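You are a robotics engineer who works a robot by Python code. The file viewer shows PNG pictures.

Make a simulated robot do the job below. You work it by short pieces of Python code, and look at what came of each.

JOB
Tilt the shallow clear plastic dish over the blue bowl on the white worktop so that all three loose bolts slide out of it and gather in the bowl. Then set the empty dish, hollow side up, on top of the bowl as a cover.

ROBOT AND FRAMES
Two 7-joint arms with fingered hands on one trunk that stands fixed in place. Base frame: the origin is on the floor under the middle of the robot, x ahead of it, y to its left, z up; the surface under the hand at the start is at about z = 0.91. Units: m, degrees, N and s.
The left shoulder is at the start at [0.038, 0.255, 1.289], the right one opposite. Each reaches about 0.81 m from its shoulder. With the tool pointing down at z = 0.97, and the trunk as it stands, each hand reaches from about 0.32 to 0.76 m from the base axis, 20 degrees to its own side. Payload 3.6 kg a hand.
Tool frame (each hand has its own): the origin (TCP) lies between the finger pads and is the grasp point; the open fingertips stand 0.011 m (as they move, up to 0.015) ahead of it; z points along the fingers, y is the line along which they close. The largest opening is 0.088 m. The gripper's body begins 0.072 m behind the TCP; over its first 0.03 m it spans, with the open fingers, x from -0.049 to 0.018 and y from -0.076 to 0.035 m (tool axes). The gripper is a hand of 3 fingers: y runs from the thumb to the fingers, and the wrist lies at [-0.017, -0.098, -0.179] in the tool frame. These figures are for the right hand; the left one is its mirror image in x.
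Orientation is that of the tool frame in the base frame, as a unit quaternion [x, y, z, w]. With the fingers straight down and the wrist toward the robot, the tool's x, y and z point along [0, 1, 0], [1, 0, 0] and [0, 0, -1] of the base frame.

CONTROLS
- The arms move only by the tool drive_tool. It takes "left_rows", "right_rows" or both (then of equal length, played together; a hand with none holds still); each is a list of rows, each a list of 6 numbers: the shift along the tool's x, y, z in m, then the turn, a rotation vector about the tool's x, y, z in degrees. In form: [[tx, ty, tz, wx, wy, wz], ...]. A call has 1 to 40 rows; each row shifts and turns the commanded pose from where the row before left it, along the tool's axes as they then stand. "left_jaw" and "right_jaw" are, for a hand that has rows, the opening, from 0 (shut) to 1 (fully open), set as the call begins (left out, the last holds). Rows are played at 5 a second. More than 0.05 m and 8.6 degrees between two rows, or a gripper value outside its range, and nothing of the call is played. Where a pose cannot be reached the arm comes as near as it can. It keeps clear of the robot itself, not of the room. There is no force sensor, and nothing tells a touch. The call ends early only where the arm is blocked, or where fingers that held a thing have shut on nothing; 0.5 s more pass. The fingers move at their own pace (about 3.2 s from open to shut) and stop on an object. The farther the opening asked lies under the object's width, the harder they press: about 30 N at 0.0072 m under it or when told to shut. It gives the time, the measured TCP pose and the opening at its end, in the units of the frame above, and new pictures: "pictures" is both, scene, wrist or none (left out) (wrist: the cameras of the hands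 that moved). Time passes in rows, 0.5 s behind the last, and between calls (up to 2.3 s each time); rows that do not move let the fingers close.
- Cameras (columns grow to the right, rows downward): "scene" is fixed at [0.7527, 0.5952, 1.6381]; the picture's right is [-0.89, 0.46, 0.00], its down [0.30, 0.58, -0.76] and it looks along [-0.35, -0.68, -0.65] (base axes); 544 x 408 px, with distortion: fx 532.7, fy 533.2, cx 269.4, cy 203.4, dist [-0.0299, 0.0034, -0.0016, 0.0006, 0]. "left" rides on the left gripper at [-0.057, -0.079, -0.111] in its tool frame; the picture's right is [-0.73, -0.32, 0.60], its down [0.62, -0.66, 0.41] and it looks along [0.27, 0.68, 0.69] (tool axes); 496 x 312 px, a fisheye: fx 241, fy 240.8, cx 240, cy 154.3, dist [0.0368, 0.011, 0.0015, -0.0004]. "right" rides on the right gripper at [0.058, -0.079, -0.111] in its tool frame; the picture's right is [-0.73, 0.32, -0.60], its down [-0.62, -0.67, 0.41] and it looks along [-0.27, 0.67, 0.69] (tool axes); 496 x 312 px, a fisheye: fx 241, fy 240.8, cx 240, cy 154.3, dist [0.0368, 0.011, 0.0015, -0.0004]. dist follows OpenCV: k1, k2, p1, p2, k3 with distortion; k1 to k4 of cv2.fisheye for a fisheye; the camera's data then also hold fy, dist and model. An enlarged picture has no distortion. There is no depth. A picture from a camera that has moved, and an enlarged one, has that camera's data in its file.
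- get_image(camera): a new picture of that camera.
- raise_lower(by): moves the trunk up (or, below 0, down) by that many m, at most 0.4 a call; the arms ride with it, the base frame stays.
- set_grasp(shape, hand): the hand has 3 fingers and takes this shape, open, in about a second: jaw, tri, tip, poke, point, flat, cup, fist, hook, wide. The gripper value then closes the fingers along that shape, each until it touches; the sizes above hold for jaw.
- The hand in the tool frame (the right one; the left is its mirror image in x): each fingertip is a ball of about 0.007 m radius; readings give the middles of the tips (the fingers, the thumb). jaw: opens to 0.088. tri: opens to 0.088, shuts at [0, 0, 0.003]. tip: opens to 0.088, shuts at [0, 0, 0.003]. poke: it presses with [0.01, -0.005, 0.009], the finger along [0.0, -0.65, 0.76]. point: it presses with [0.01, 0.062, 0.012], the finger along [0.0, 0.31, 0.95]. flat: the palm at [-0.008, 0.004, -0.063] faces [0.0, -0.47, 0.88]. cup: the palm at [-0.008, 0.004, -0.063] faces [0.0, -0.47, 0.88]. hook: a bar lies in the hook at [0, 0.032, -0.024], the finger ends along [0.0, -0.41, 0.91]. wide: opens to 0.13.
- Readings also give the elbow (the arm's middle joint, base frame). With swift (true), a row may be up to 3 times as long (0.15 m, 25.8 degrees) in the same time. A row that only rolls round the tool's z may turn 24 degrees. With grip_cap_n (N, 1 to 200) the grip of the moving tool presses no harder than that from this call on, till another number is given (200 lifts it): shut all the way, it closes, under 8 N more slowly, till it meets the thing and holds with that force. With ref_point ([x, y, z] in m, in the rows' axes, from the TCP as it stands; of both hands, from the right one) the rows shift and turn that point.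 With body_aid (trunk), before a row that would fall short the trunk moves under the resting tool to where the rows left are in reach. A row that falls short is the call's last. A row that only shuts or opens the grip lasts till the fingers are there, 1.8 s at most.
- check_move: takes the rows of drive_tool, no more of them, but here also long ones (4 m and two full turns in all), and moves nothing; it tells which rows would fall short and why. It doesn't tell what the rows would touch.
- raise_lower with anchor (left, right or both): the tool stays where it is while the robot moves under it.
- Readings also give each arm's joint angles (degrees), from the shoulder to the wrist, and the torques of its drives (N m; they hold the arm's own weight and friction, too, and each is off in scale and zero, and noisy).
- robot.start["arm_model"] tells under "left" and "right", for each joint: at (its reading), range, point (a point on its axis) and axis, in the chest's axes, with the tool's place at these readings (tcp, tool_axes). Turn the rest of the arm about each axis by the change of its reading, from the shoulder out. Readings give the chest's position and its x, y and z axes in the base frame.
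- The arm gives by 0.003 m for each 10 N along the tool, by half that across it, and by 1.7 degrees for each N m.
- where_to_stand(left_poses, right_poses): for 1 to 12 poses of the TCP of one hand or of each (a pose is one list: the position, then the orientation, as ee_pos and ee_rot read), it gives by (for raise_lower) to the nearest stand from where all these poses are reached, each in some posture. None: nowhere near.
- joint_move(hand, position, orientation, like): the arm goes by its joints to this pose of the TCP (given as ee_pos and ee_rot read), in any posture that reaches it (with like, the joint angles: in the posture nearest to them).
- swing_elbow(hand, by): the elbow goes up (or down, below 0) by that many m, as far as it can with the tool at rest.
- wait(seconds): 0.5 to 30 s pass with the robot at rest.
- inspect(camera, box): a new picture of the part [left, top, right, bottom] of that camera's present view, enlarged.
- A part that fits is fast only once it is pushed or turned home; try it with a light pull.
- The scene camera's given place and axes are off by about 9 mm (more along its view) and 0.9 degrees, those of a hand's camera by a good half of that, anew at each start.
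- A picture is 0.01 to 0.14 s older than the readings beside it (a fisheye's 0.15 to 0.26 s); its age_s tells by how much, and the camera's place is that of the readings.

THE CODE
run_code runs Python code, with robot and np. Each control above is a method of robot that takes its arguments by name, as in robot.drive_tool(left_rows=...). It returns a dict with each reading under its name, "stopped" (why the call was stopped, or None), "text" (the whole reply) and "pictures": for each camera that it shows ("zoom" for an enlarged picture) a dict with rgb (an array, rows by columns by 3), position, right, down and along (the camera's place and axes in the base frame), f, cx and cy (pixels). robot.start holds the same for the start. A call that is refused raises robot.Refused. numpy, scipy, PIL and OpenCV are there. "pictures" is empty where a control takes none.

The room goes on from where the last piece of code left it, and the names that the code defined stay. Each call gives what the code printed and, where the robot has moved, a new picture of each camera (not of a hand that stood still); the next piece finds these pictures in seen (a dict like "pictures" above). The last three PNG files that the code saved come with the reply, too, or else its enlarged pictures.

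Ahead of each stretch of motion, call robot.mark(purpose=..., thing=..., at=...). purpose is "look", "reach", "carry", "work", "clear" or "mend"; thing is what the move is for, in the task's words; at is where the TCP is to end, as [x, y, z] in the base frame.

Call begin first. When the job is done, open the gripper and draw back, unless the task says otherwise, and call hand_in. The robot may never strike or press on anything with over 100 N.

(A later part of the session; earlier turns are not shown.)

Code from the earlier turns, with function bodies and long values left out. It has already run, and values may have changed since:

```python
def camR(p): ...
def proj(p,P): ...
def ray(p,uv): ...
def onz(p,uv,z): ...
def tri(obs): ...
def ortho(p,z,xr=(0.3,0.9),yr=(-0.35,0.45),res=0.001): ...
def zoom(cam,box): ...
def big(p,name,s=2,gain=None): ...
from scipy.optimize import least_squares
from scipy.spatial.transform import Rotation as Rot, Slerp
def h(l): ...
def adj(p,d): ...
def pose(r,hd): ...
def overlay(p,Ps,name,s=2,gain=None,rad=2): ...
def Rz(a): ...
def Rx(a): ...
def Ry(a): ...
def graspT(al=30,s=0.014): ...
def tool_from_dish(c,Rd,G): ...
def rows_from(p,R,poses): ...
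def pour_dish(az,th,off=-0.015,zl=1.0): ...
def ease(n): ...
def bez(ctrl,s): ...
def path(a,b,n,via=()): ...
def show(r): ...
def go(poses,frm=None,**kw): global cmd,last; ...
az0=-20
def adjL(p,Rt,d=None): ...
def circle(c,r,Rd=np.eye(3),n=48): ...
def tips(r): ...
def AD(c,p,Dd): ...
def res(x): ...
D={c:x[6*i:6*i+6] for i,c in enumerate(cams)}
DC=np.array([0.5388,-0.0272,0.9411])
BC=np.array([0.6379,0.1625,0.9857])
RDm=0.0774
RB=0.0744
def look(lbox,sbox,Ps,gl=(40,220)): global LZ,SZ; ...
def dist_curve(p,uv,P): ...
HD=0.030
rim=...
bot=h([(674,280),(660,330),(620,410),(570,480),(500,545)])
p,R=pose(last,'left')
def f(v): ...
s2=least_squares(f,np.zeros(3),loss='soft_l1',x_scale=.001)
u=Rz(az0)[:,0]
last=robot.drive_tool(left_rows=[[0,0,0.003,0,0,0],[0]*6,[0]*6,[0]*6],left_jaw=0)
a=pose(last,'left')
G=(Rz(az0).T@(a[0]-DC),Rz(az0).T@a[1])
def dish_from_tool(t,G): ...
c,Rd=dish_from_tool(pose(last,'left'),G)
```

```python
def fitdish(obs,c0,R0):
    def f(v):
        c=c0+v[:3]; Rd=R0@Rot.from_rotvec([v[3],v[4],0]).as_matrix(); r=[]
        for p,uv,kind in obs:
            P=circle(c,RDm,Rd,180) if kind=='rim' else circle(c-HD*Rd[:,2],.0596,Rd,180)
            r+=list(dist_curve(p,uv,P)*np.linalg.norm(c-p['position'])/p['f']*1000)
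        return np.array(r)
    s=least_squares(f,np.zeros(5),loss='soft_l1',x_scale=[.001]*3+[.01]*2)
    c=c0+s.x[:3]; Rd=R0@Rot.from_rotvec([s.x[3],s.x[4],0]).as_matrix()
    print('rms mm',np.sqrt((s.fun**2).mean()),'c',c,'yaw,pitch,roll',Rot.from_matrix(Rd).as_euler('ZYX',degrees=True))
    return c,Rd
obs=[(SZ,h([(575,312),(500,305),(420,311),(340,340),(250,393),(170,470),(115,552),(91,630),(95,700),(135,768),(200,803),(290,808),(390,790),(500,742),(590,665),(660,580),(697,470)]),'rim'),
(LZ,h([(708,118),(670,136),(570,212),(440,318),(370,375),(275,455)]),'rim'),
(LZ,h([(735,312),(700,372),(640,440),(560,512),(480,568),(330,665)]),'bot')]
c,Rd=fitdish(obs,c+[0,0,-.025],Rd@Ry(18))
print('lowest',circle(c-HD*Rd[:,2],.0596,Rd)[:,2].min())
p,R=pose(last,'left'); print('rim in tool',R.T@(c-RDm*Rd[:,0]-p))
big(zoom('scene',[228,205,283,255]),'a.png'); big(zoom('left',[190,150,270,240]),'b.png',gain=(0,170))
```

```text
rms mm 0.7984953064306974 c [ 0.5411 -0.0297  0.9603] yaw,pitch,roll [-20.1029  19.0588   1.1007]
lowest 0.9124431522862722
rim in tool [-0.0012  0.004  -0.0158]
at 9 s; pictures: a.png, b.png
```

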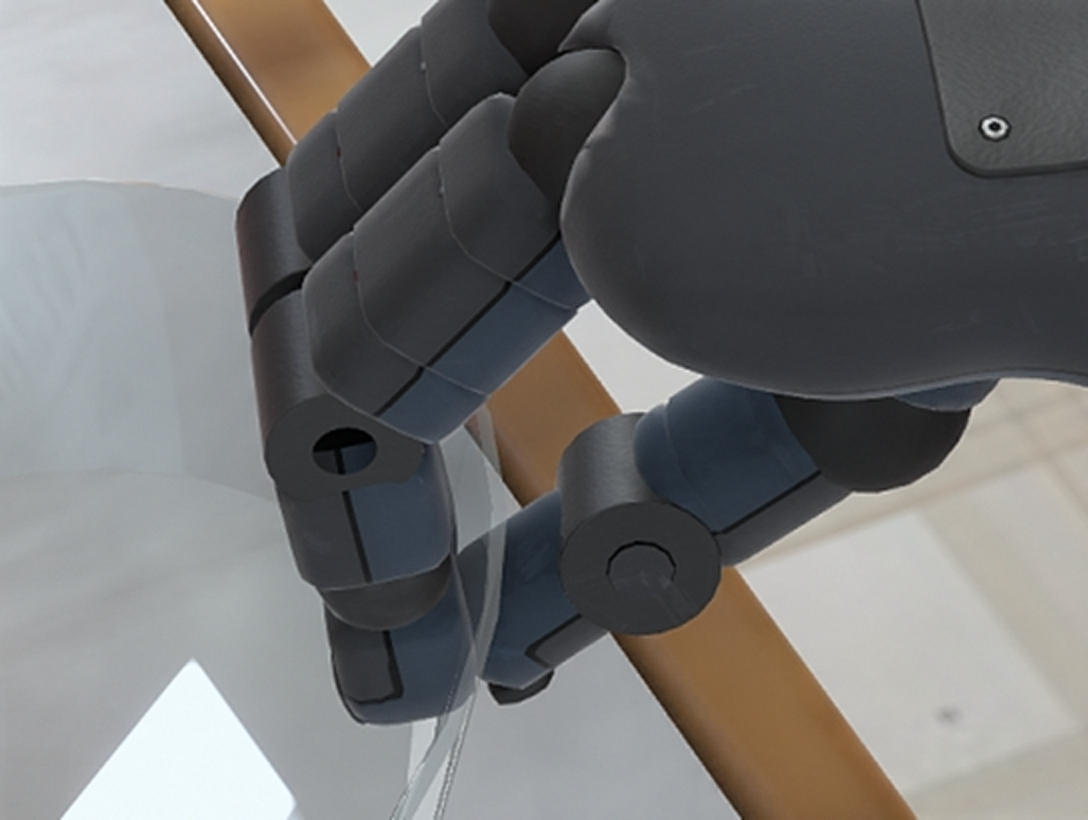

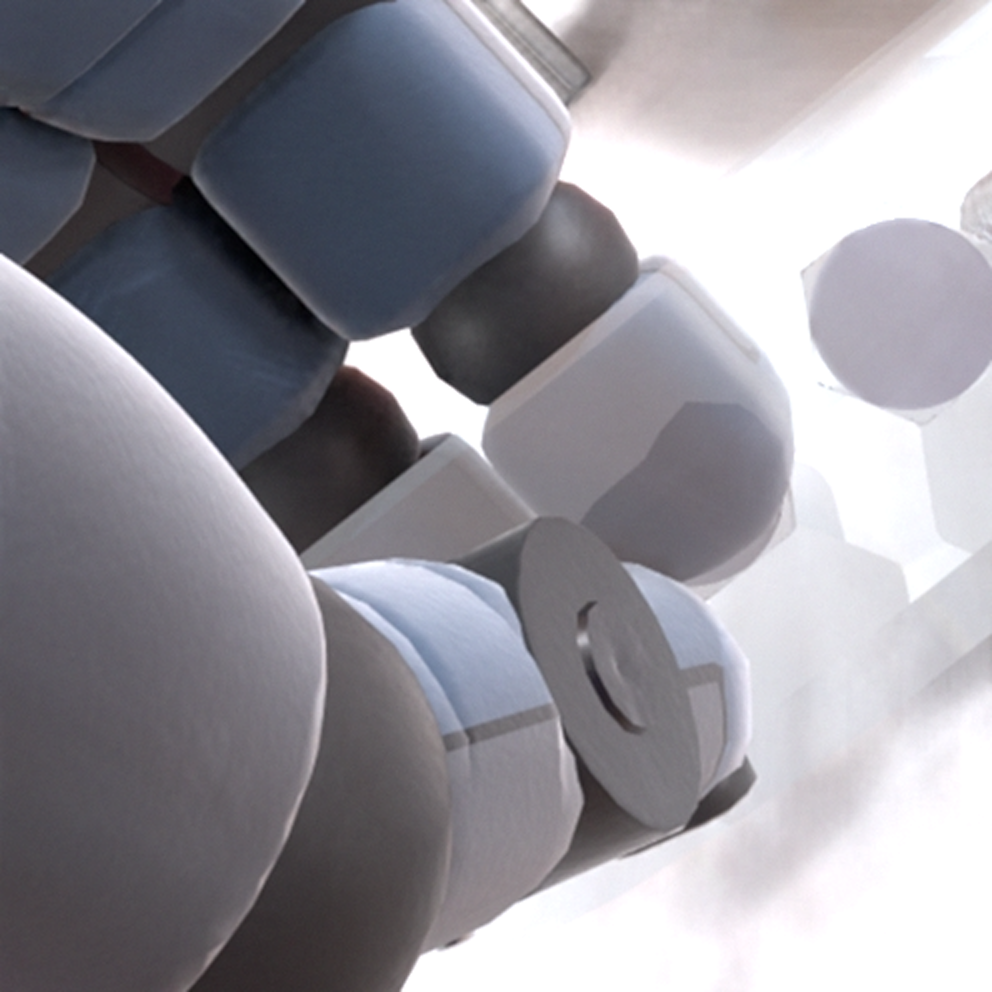

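```python
a=pose(last,'left')
Rn=Rz(az0)@Ry(-28)@Rz(az0).T@a[1]
P=path(a,(a[0]+[0,0,0.003],Rn),10)
G2=graspT(60,0.019)
Q=[]
for th,zl in((0,1.05),(45,1.01),(75,1.0),(105,1.0),(0,1.05)): Q.append(tool_from_dish(*pour_dish(0,th,zl=zl),G2))
Q.append(tool_from_dish(BC+[0,0,.012],Rz(0),G2))
print(robot.check_move(left_rows=rows_from(*a,P+Q))['text'])
ck=robot.check_move(left_rows=rows_from(*a,P))['text']; print(ck)
if ck.startswith('every'):
    go(P)
    c,Rd=dish_from_tool(pose(last,'left'),graspT(58,0.019))
    look([170,95,360,285],[160,180,305,295],[circle(c,RDm,Rd),tips(last)])
```

```text
every row is in reach
left fingertips at the last pose, as now bent (base frame): [[0.575, 0.154, 0.988], [0.575, 0.174, 0.988], [0.567, 0.164, 0.979]]
every row is in reach
left fingertips at the last pose, as now bent (base frame): [[0.479, -0.016, 0.977], [0.486, 0.003, 0.977], [0.475, -0.004, 0.967]]
max step 0.000444 4.143999999999999
stopped None
time_s 11.4
left_ee_pos [0.4752, -0.0033, 0.9719]
left_ee_rot [0.716, 0.501, 0.278, 0.398]
left_opening 0.0001
left_fingertips [[-0.0102, 0.0086, 0.004], [0.0102, 0.0084, 0.004], [-0.0001, -0.0034, 0.0016]]
left_joint angles [26.5, 21.6, -70.7, 100.6, -68.8, -48.9, 96.4]
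left_joint torques [9.65, -1.69, 4.05, 4.63, -0.98, -0.14, 0.31]
left_elbow [0.1675, 0.3453, 1.0195]
chest position [0.0231, -0.0009, 1.2899]
err [-0.0017  0.0017 -0.0009] [-0.1215  0.0947  0.1527]
at 11 s; pictures: scene, left, a.png, b.png
```

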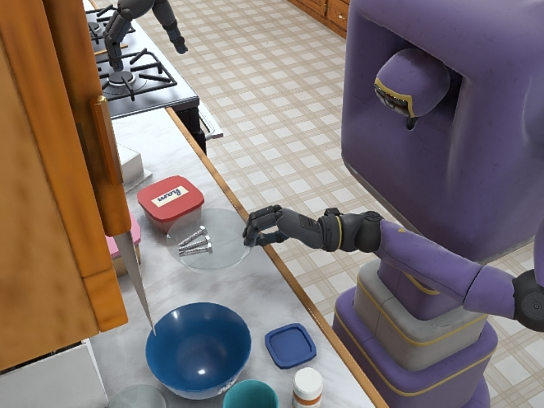

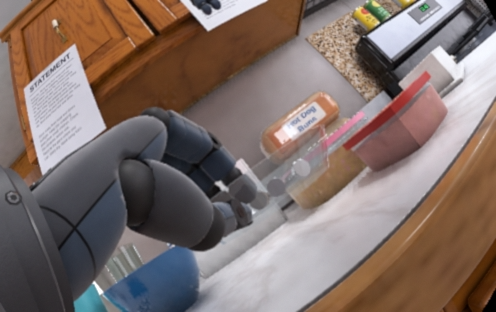

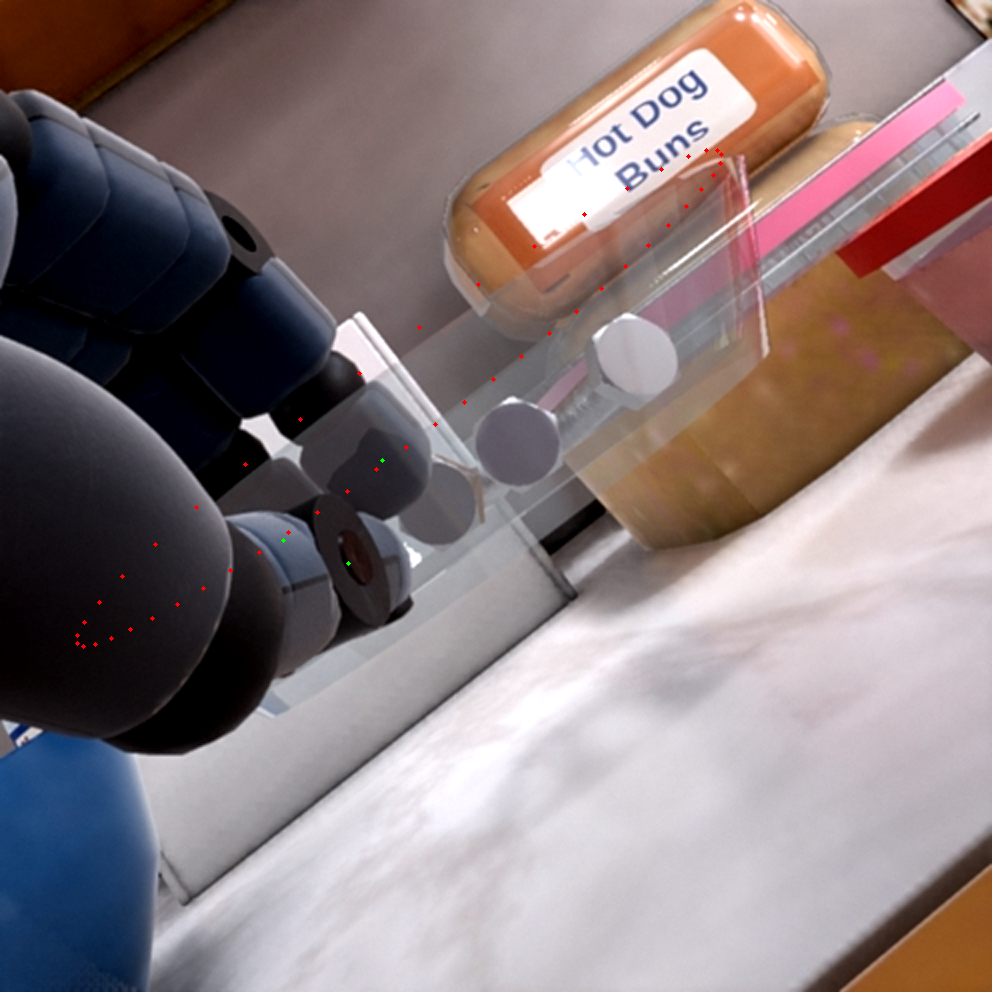

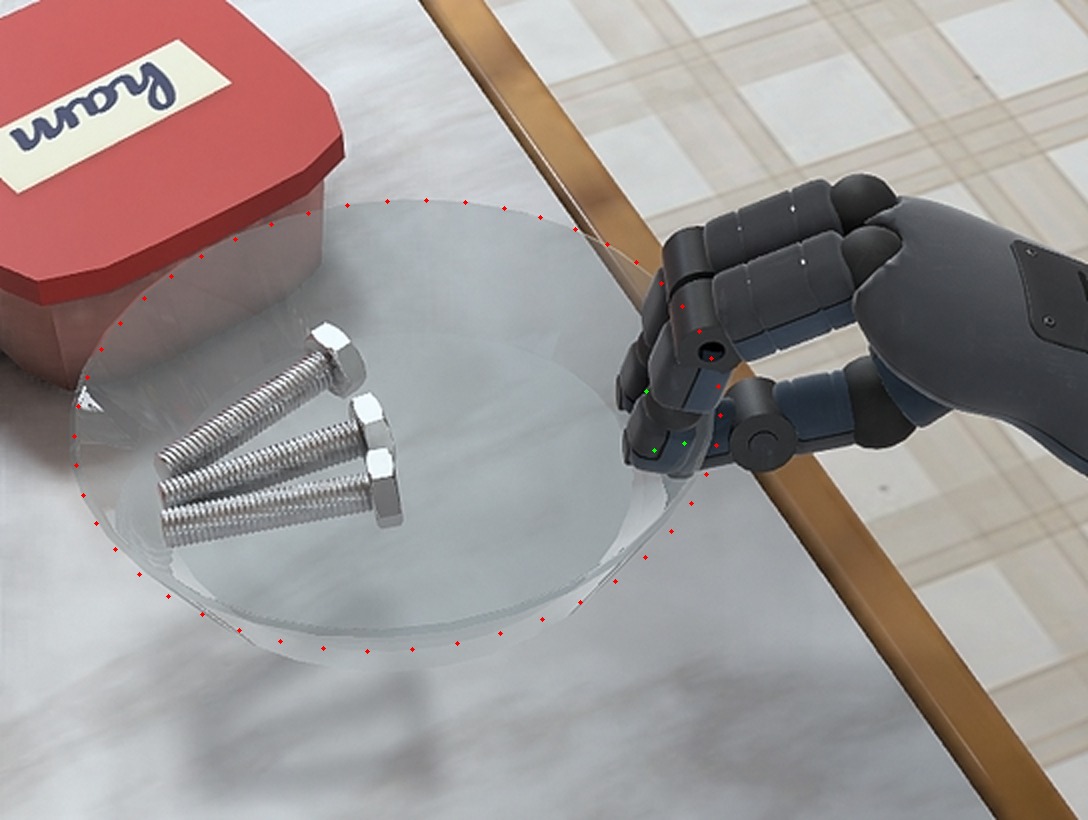

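```python
obs=[(SZ,h([(655,272),(590,232),(505,207),(410,198),(320,208),(240,234),(165,277),(100,348),(73,430),(90,505),(140,566),(205,608),(290,630),(380,637),(470,626),(560,593),(635,540),(695,470)]),'rim'),
(LZ,h([(742,157),(715,163),(620,220),(520,286),(470,311),(405,355),(300,433),(230,490)]),'rim'),
(LZ,h([(768,353),(730,392),(680,428),(600,483),(510,552),(400,632),(280,712)]),'bot')]
c,Rd=fitdish(obs,c,Rd)
p,R=pose(last,'left'); print('rim in tool',R.T@(c-RDm*Rd[:,0]-p))
G=(Rd.T@(p-c),Rd.T@R); print(G)
overlay(LZ,[circle(c,RDm,Rd),circle(c-HD*Rd[:,2],.0596,Rd)],'a.png',gain=(40,220))
def dishpts(c,Rd):
    return np.vstack([circle(c-HD*t*Rd[:,2],RDm+(0.0596-RDm)*t,Rd,120) for t in np.linspace(0,1,8)]+[circle(c-HD*Rd[:,2],r,Rd,120) for r in np.arange(0.005,.06,.005)])
def bowlclear(P):
    r=np.hypot(P[:,0]-BC[0],P[:,1]-BC[1]); z=P[:,2]-BC[2]
    zz=np.linspace(0,-.04,21); rr=0.0732+zz*0.25
    return np.hypot(r[:,None]-rr,z[:,None]-zz).min()
for off in(-0.03,-0.02,-0.01):
    print(off)
    for th in (0,15,30,45,60,75,90,105):
        print(th,[round(bowlclear(dishpts(*pour_dish(0,th,off,zl)))*1000) for zl in(1.04,1.03,1.02,1.01,1.0,.99,.98)])
```

```text
rms mm 0.7362378158734108 c [ 0.5388 -0.0319  0.9846] yaw,pitch,roll [-20.0497   0.6699   1.5028]
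rim in tool [-0.0051  0.0074 -0.0138]
(array([-0.0694,  0.0047, -0.0136]), array([[ 0.0002,  0.5184,  0.8552],
       [ 0.9996,  0.0229, -0.0141],
       [-0.0269,  0.8549, -0.5182]]))
-0.03
0 [24, 14, 4, 0, 0, 0, 0]
15 [32, 22, 12, 3, 0, 0, 0]
30 [39, 30, 20, 11, 1, 0, 0]
45 [47, 37, 27, 18, 9, 0, 0]
60 [55, 45, 36, 26, 17, 8, 0]
75 [64, 54, 45, 35, 26, 17, 9]
90 [68, 59, 51, 42, 34, 26, 18]
105 [68, 59, 51, 43, 35, 28, 21]
-0.02
0 [24, 14, 4, 0, 0, 0, 0]
15 [34, 24, 14, 4, 0, 1, 1]
30 [42, 32, 23, 13, 4, 0, 0]
45 [50, 40, 31, 22, 13, 4, 0]
60 [58, 48, 39, 31, 22, 14, 6]
75 [67, 57, 48, 39, 31, 23, 15]
90 [71, 62, 54, 45, 37, 30, 23]
105 [71, 62, 54, 46, 38, 30, 23]
-0.01
0 [24, 14, 4, 0, 0, 0, 0]
15 [35, 25, 15, 6, 0, 0, 0]
30 [45, 35, 26, 16, 7, 0, 0]
45 [53, 44, 35, 26, 17, 9, 1]
60 [62, 53, 44, 35, 27, 19, 11]
75 [70, 61, 53, 44, 36, 28, 21]
90 [73, 64, 56, 47, 39, 32, 24]
105 [73, 64, 55, 47, 39, 32, 24]
at 11 s; pictures: a.png
```

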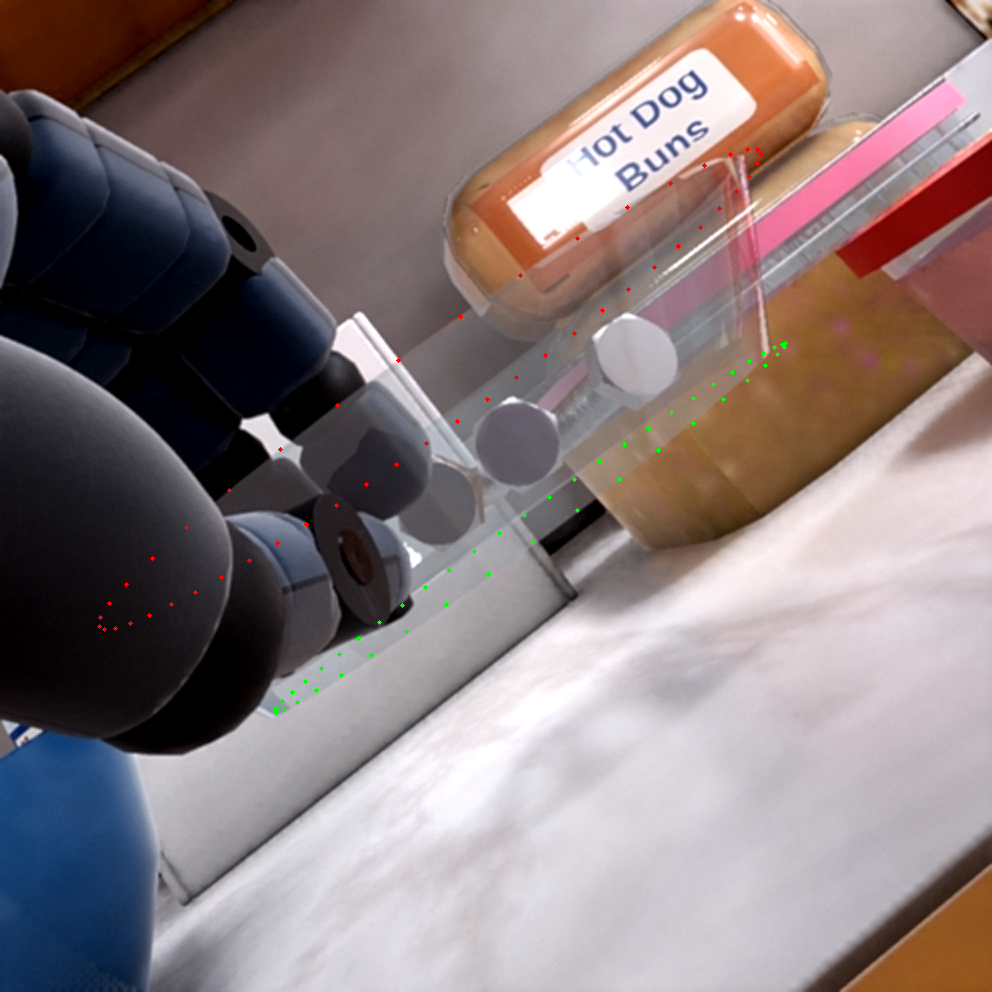

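```python
G=(np.array([-0.0694,0.002,-0.0136]),G[1])
a=pose(last,'left'); c0,Rd0=dish_from_tool(a,G)
OFF=-0.022
def zl_of(th): return float(np.interp(th,[0,15,30,45,60,75,90,110],[1.042,1.032,1.02,1.008,0.997,0.988,0.982,0.982]))
def ss(t): t=np.clip(t,0,1); return t*t*(3-2*t)
c1,Rd1=pour_dish(0,0,OFF,zl_of(0)); sl=Slerp([0,1],Rot.from_matrix([Rd0,Rd1]))
DP=[]
for i in range(1,27):
    s_=ss(i/13); th=48*ss((i-9)/17)
    ct,Rt=pour_dish(0,th,OFF,zl_of(th))
    DP.append((bez([c0,c0+[0,0,.065],c1],s_)+ct-c1,sl(s_).as_matrix()@Rx(-th)))
print([round(bowlclear(dishpts(*d))*1000) for d in DP])
P=[tool_from_dish(*d,G) for d in DP]
Q=[tool_from_dish(*pour_dish(0,th,OFF,zl_of(th)),G) for th in (55,62,70,78,86,94,102)]
ck=robot.check_move(left_rows=rows_from(*a,P+Q))['text']; print(ck)
if ck.startswith('every') and min(bowlclear(dishpts(*d)) for d in DP)>0.015:
    robot.mark(purpose='carry',thing='shallow clear plastic dish with the three bolts, to over the blue bowl',at=[float(v) for v in P[-1][0]])
    go(P)
    c,Rd=dish_from_tool(pose(last,'left'),G)
    look([130,95,360,312],[125,215,305,400],[circle(c,RDm,Rd),tips(last),circle(BC,RB)])
```

```text
[65, 65, 65, 64, 62, 57, 47, 36, 28, 27, 27, 26, 26, 26, 26, 25, 24, 23, 22, 21, 21, 20, 20, 19, 19, 19]
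every row is in reach
left fingertips at the last pose, as now bent (base frame): [[0.576, 0.15, 1.068], [0.576, 0.145, 1.048], [0.567, 0.138, 1.06]]
max step 0.018570982133849098 4.230409118664775
stopped None
time_s 16.9
left_ee_pos [0.5694, 0.0781, 1.0526]
left_ee_rot [0.414, 0.704, 0.059, 0.574]
left_opening 0.0001
left_fingertips [[-0.0106, 0.0072, 0.0038], [0.0106, 0.0071, 0.0035], [0.0003, -0.0053, 0.0029]]
left_joint angles [24.1, 14.0, -48.0, 99.2, -60.5, -54.9, 126.9]
left_joint torques [11.62, -1.7, 3.41, 4.6, -0.88, 0.34, 0.24]
left_elbow [0.1698, 0.3079, 1.0092]
chest position [0.0232, -0.0009, 1.2899]
err [ 0.0009 -0.0018 -0.0001] [-0.2111 -0.0085  0.1624]
at 17 s; pictures: scene, left, a.png, b.png
```

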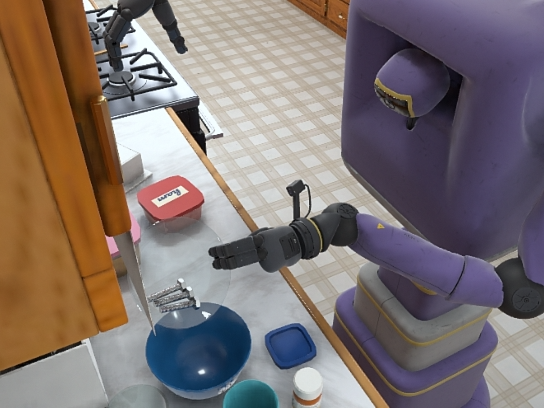

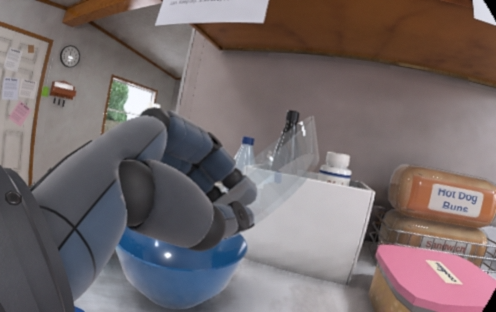

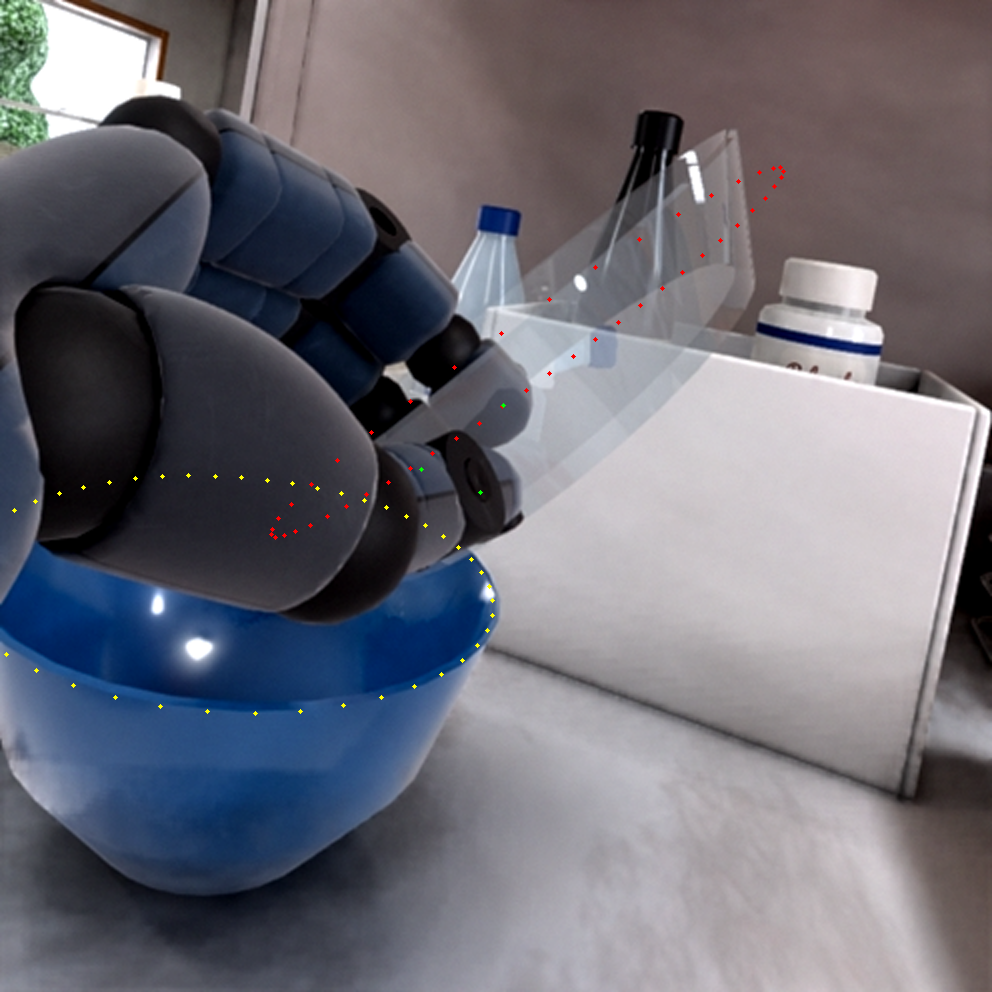

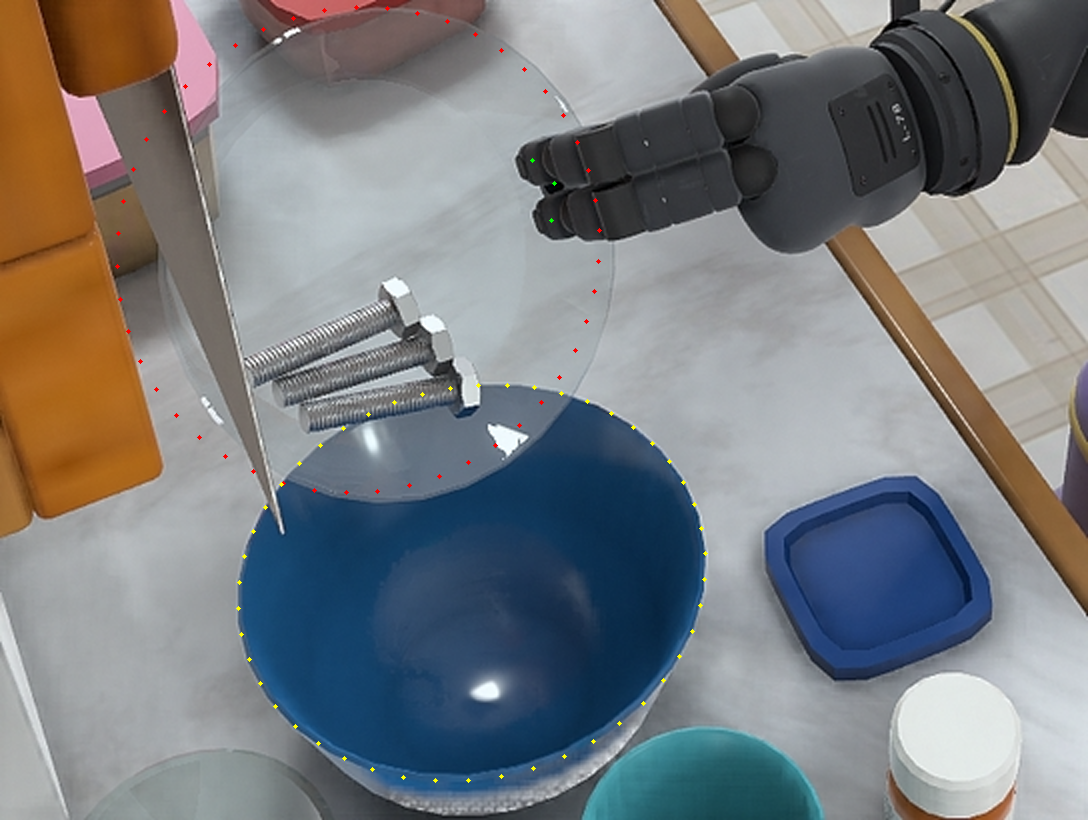

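```python
obs=[(SZ,h([(222,80),(290,32),(350,12),(420,12),(490,37),(560,102),(598,170),(614,255),(605,330),(570,405),(515,460),(450,492),(380,502),(310,493),(215,425),(175,360),(158,280)]),'rim'),
(LZ,h([(735,130),(715,137),(650,180),(600,218),(525,275),(450,372),(405,425)]),'rim'),
(LZ,h([(754,275),(742,310),(700,360),(640,425),(580,480),(520,525)]),'bot')]
c,Rd=fitdish(obs,c,Rd)
p,R=pose(last,'left'); print('rim in tool',R.T@(c-RDm*Rd[:,0]-p))
print((Rd.T@(p-c),Rd.T@R))
C=circle(c,RDm,Rd,360); print('lip-BC',C[C[:,2].argmin()]-BC,'normal',Rd[:,2],bowlclear(dishpts(c,Rd)))
overlay(LZ,[circle(c,RDm,Rd),circle(c-HD*Rd[:,2],.0596,Rd)],'a.png',gain=(40,220))
overlay(SZ,[circle(c,RDm,Rd),circle(c-HD*Rd[:,2],.0596,Rd)],'b.png')
```

```text
rms mm 0.8027938284562869 c [0.6323 0.0997 1.0706] yaw,pitch,roll [  9.7808  -8.8724 -48.473 ]
rim in tool [ 0.001   0.0026 -0.0161]
(array([-0.0676, -0.0013, -0.0131]), array([[-0.0062,  0.6969,  0.7172],
       [ 0.9996,  0.0252, -0.0158],
       [-0.0291,  0.7167, -0.6967]]))
lip-BC [-0.0212 -0.0145  0.0264] normal [-0.2279  0.7204  0.655 ] 0.025096273686259805
at 17 s; pictures: a.png, b.png
```

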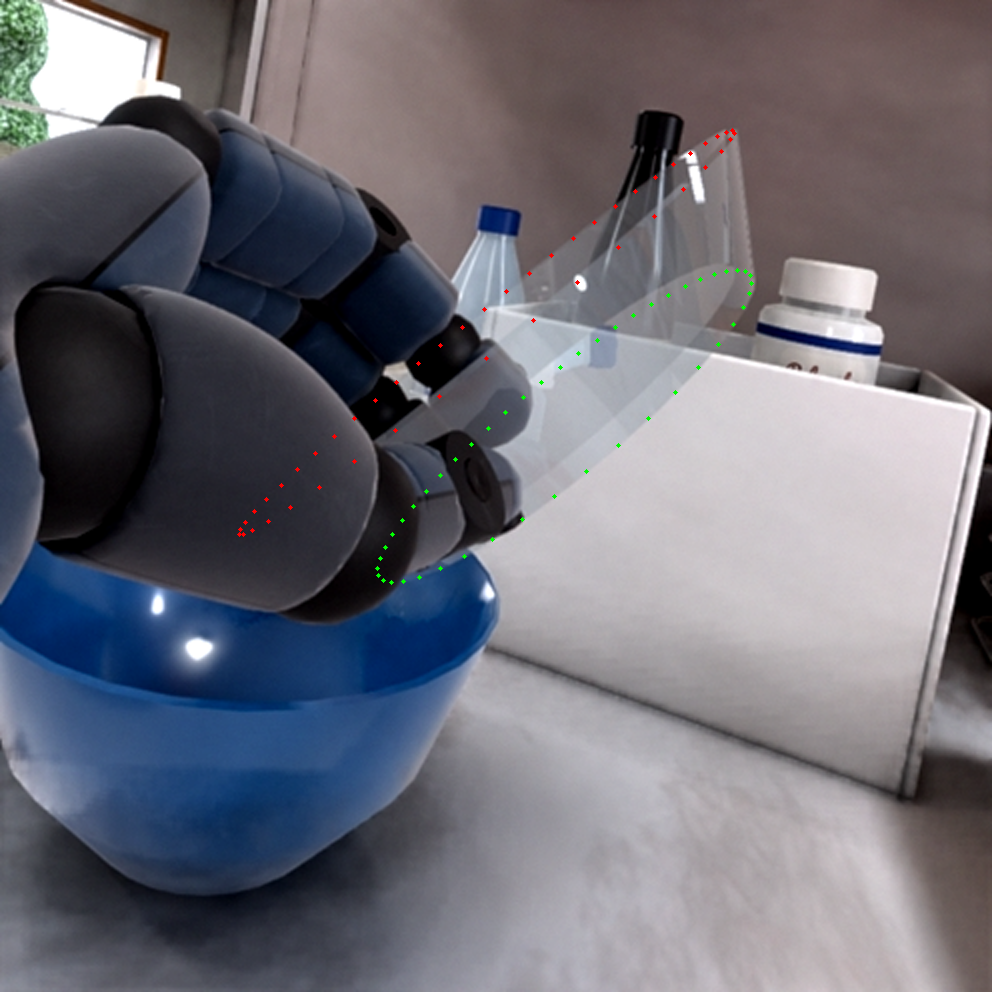

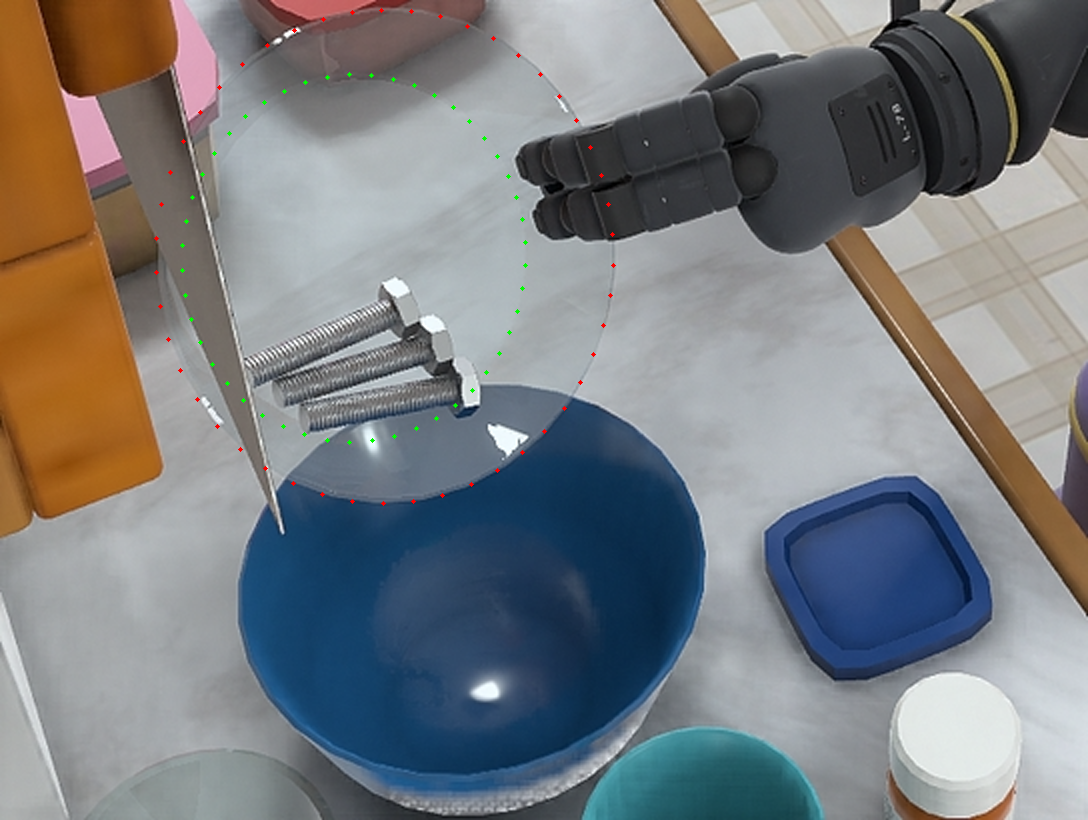

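```python
def Gal(al):
    a=np.radians(al); R=np.array([[0,1,0],[np.cos(a),0,np.sin(a)],[np.sin(a),0,-np.cos(a)]]).T
    return np.array([-0.0685,0,-0.013]),Rx(-1.6)@R
a=pose(last,'left')
def lowlip(c,Rd):
    C=circle(c,RDm,Rd,1440); return C[C[:,2].argmin()]
l0=lowlip(*dish_from_tool(a,Gal(46))); print(l0-BC)
P=[];cl=[]
for i,s_ in enumerate(ease(16)):
    th=48+42*s_; Rt=Rx(-(th-48))@a[1]; al=np.interp(th,[48,65,80,90],[46,40,36,34])
    l=lowlip(*dish_from_tool((np.zeros(3),Rt),Gal(al)))
    w=ss((th-48)/22); tgt=np.r_[BC[:2]+[0.006,-0.017],zl_of(th)]; tgt=tgt+(1-w)*(l0-np.r_[tgt[:2],zl_of(48)])
    P.append((tgt-l,Rt)); cl.append([round(1000*bowlclear(dishpts(*dish_from_tool(P[-1],Gal(k))))) for k in(30,al,48)])
print(cl); print(P[-1][0])
P+= [P[-1]]*2
ck=robot.check_move(left_rows=rows_from(*a,P))['text']; print(ck)
if ck.startswith('every') and np.min(cl)>10:
    robot.mark(purpose='work',thing='tilt the dish so the three bolts slide into the blue bowl',at=[float(v) for v in P[-1][0]])
    go(P)
    c,Rd=dish_from_tool(pose(last,'left'),Gal(34))
    look([130,70,360,300],[125,215,305,400],[circle(c,RDm,Rd),tips(last),circle(BC,RB)])
```

```text
[-0.0197 -0.015   0.027 ]
[[34, 26, 24], [33, 25, 24], [33, 25, 23], [32, 25, 22], [30, 24, 21], [29, 23, 19], [28, 22, 15], [27, 22, 13], [27, 22, 13], [26, 23, 13], [25, 24, 14], [24, 25, 14], [24, 24, 15], [23, 24, 15], [23, 23, 15], [23, 23, 15]]
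[0.5875 0.1044 1.0599]
every row is in reach
left fingertips at the last pose, as now bent (base frame): [[0.592, 0.11, 1.071], [0.592, 0.11, 1.051], [0.585, 0.099, 1.061]]
max step 0.006416207210418991 3.9169921874999996
stopped None
time_s 20.6
left_ee_pos [0.5856, 0.1054, 1.0615]
left_ee_rot [0.181, 0.677, -0.198, 0.685]
left_opening 0.0002
left_fingertips [[-0.0098, 0.0072, 0.0017], [0.0099, 0.0064, 0.0015], [0.0003, -0.0053, 0.0029]]
left_joint angles [20.0, 9.4, -37.4, 96.9, -58.0, -47.1, 161.6]
left_joint torques [9.84, -1.14, 2.03, 4.83, -0.67, 0.25, 0.19]
left_elbow [0.1545, 0.2869, 0.9977]
chest position [0.0231, -0.0009, 1.2897]
err [-0.0019  0.001   0.0016] [ 0.0927 -0.1795 -0.0005]
at 21 s; pictures: scene, left, a.png, b.png
```

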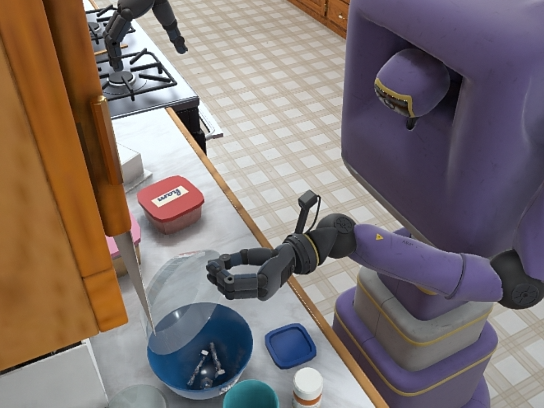

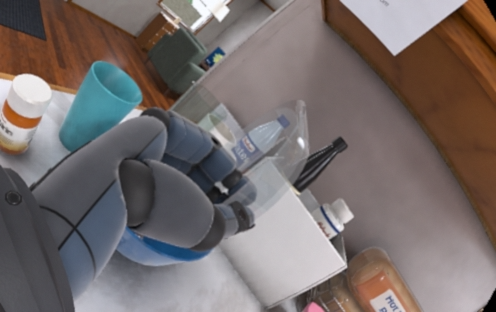

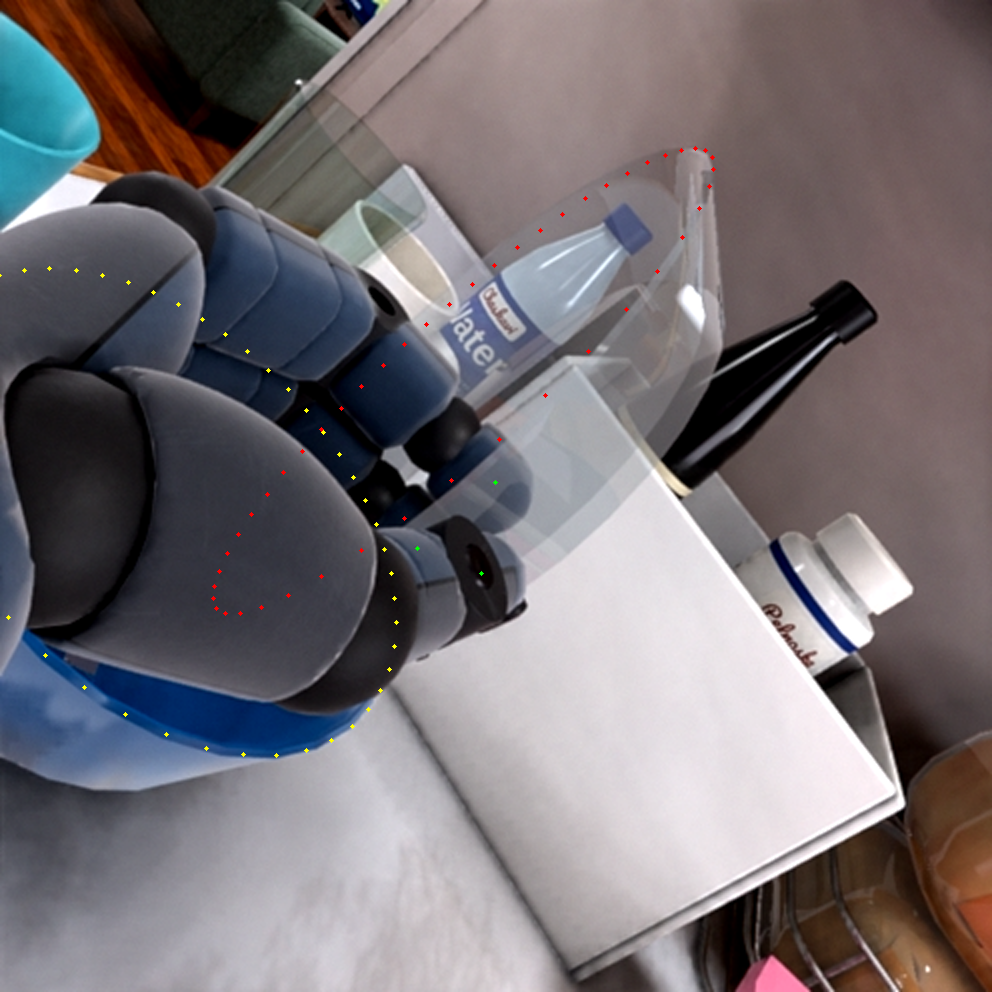

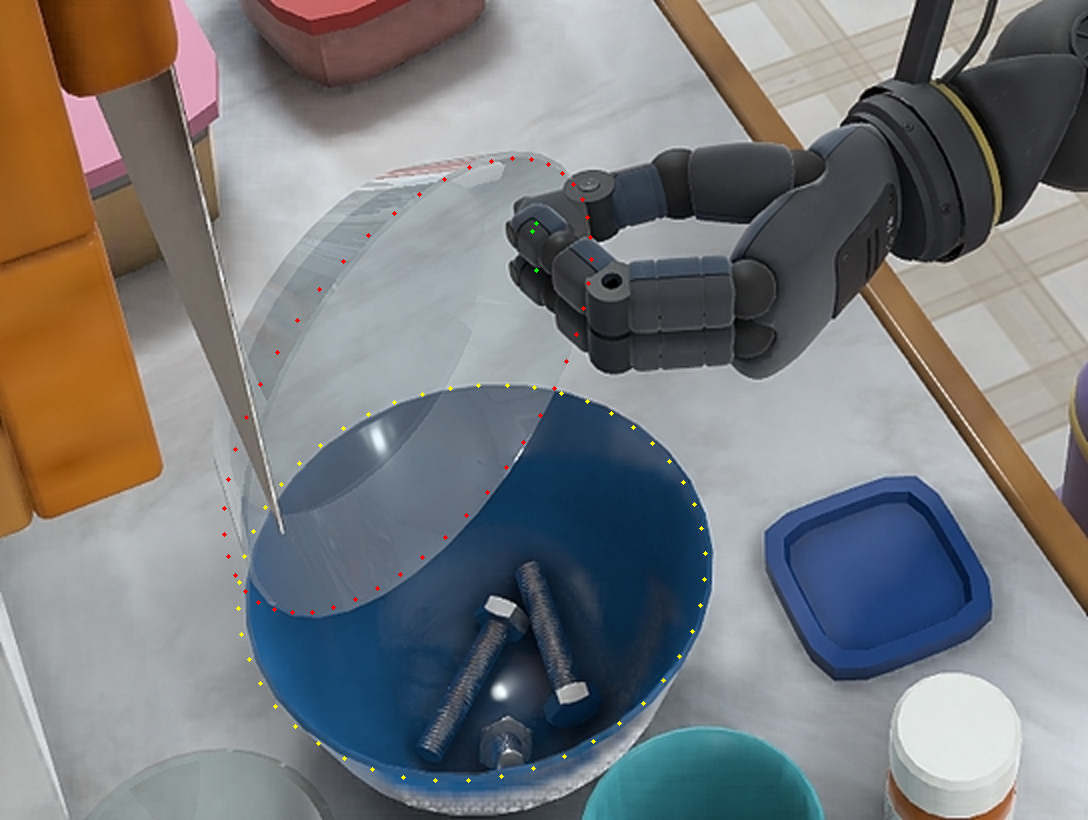

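```python
obs=[(SZ,h([(570,172),(525,152),(470,167),(400,222),(330,298),(272,392),(240,490),(243,560),(275,606),(320,616),(380,592),(450,535),(515,460),(556,390)]),'rim'),
(LZ,h([(485,257),(545,211),(610,174),(660,153),(695,148),(712,160),(710,195),(690,250),(650,312),(590,380),(500,445),(450,487),(405,526)]),'rim'),
(LZ,h([(722,340),(705,395),(660,455),(600,520),(530,582)]),'bot')]
c,Rd=fitdish(obs,c,Rd)
p,R=pose(last,'left'); print('rim in tool',R.T@(c-RDm*Rd[:,0]-p))
G3=(Rd.T@(p-c),Rd.T@R); print(G3)
overlay(LZ,[circle(c,RDm,Rd),circle(c-HD*Rd[:,2],.0596,Rd)],'a.png',gain=(40,220))
SB2=adj(zoom('scene',[135,295,265,405]),D['scene']); big(SB2,'b.png',gain=(0,180))
big(zoom('scene',[195,240,255,300]),'c.png',gain=(0,200))
```

```text
rms mm 1.168916441409345 c [0.6397 0.1466 1.0608] yaw,pitch,roll [ 26.769    0.3893 -89.4475]
rim in tool [-0.     -0.0024 -0.0161]
(array([-0.0668, -0.0004, -0.0124]), array([[-0.001 ,  0.8469,  0.5318],
       [ 0.9994,  0.0195, -0.0291],
       [-0.035 ,  0.5314, -0.8464]]))
at 21 s; pictures: a.png, b.png, c.png
```

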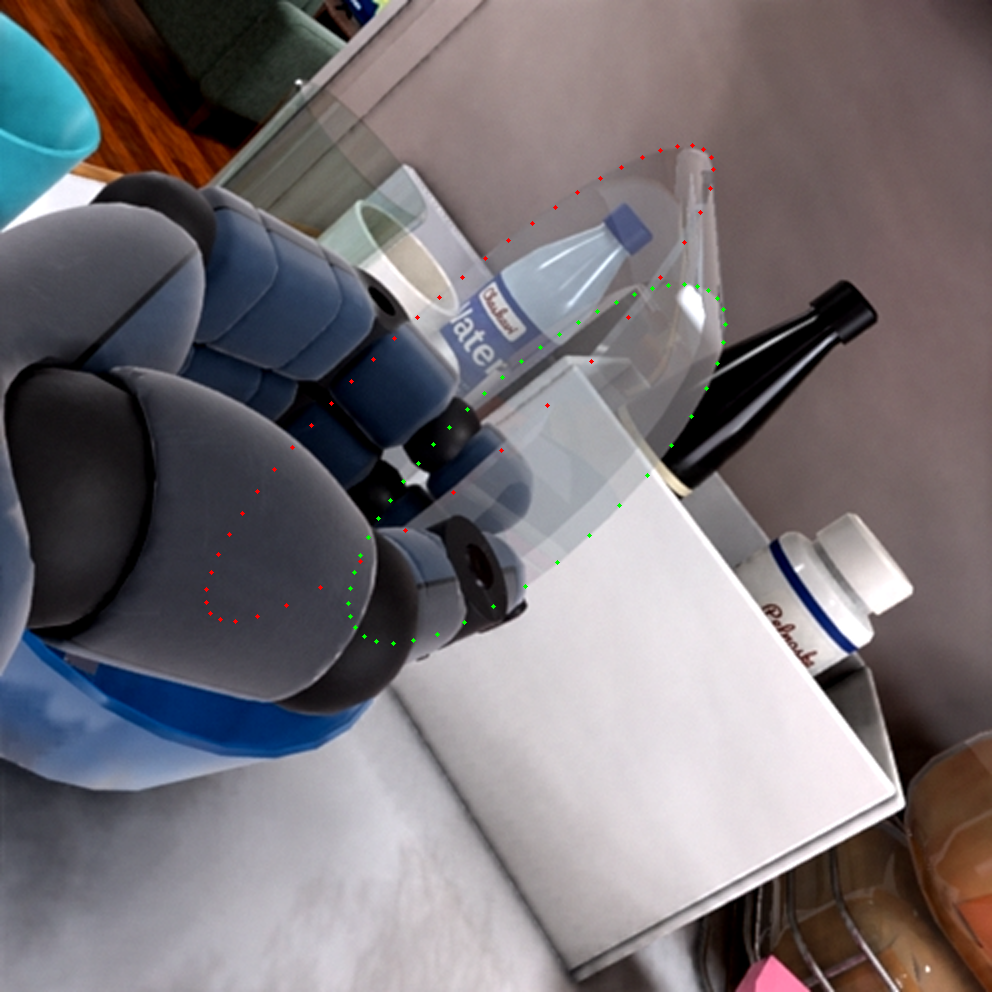

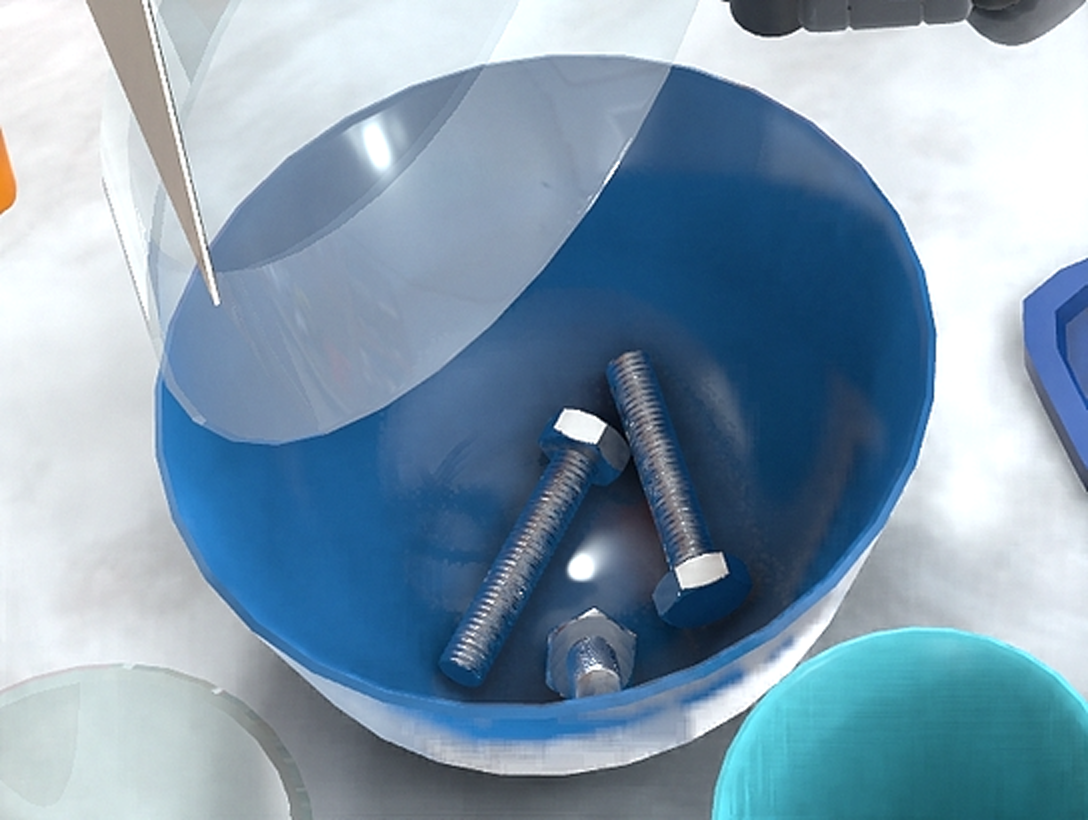

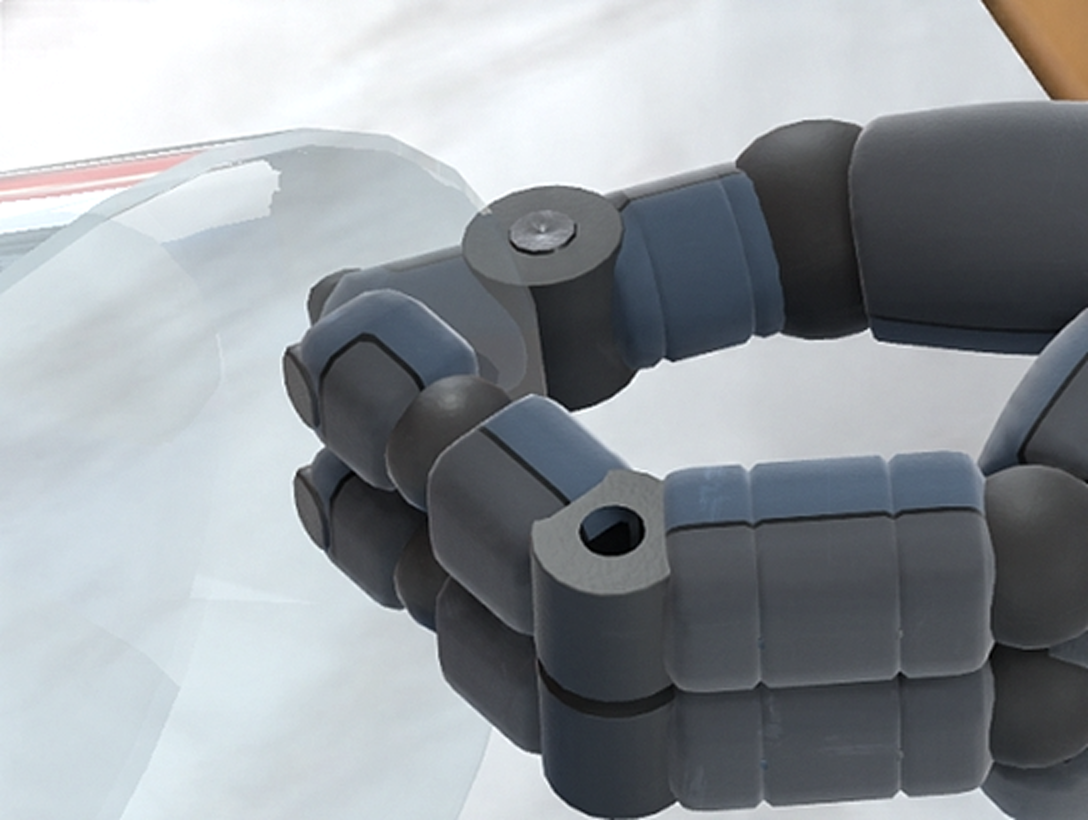

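```python
RB2=adj(zoom('right',[0,65,55,135]),D['right']); big(RB2,'a.png',gain=(0,180))
SB3=adj(zoom('scene',[185,355,230,395]),D['scene']); big(SB3,'b.png',gain=(0,180))
br=h([(155,420),(170,330),(290,157),(385,95),(490,62),(590,55),(700,69),(800,113),(880,187),(925,275),(936,360),(918,455),(872,540),(800,615),(690,678),(530,715),(410,708),(300,667),(212,595),(168,505)])
Pb=onz(SB2,br,BC[2]); s3=least_squares(lambda v:np.hypot(Pb[:,0]-v[0],Pb[:,1]-v[1])-v[2],[.63,.16,.07]); print(s3.x,np.abs(s3.fun).max())
```

```text
[0.6358 0.1634 0.0745] 0.0009851409428421332
at 21 s; pictures: a.png, b.png
```

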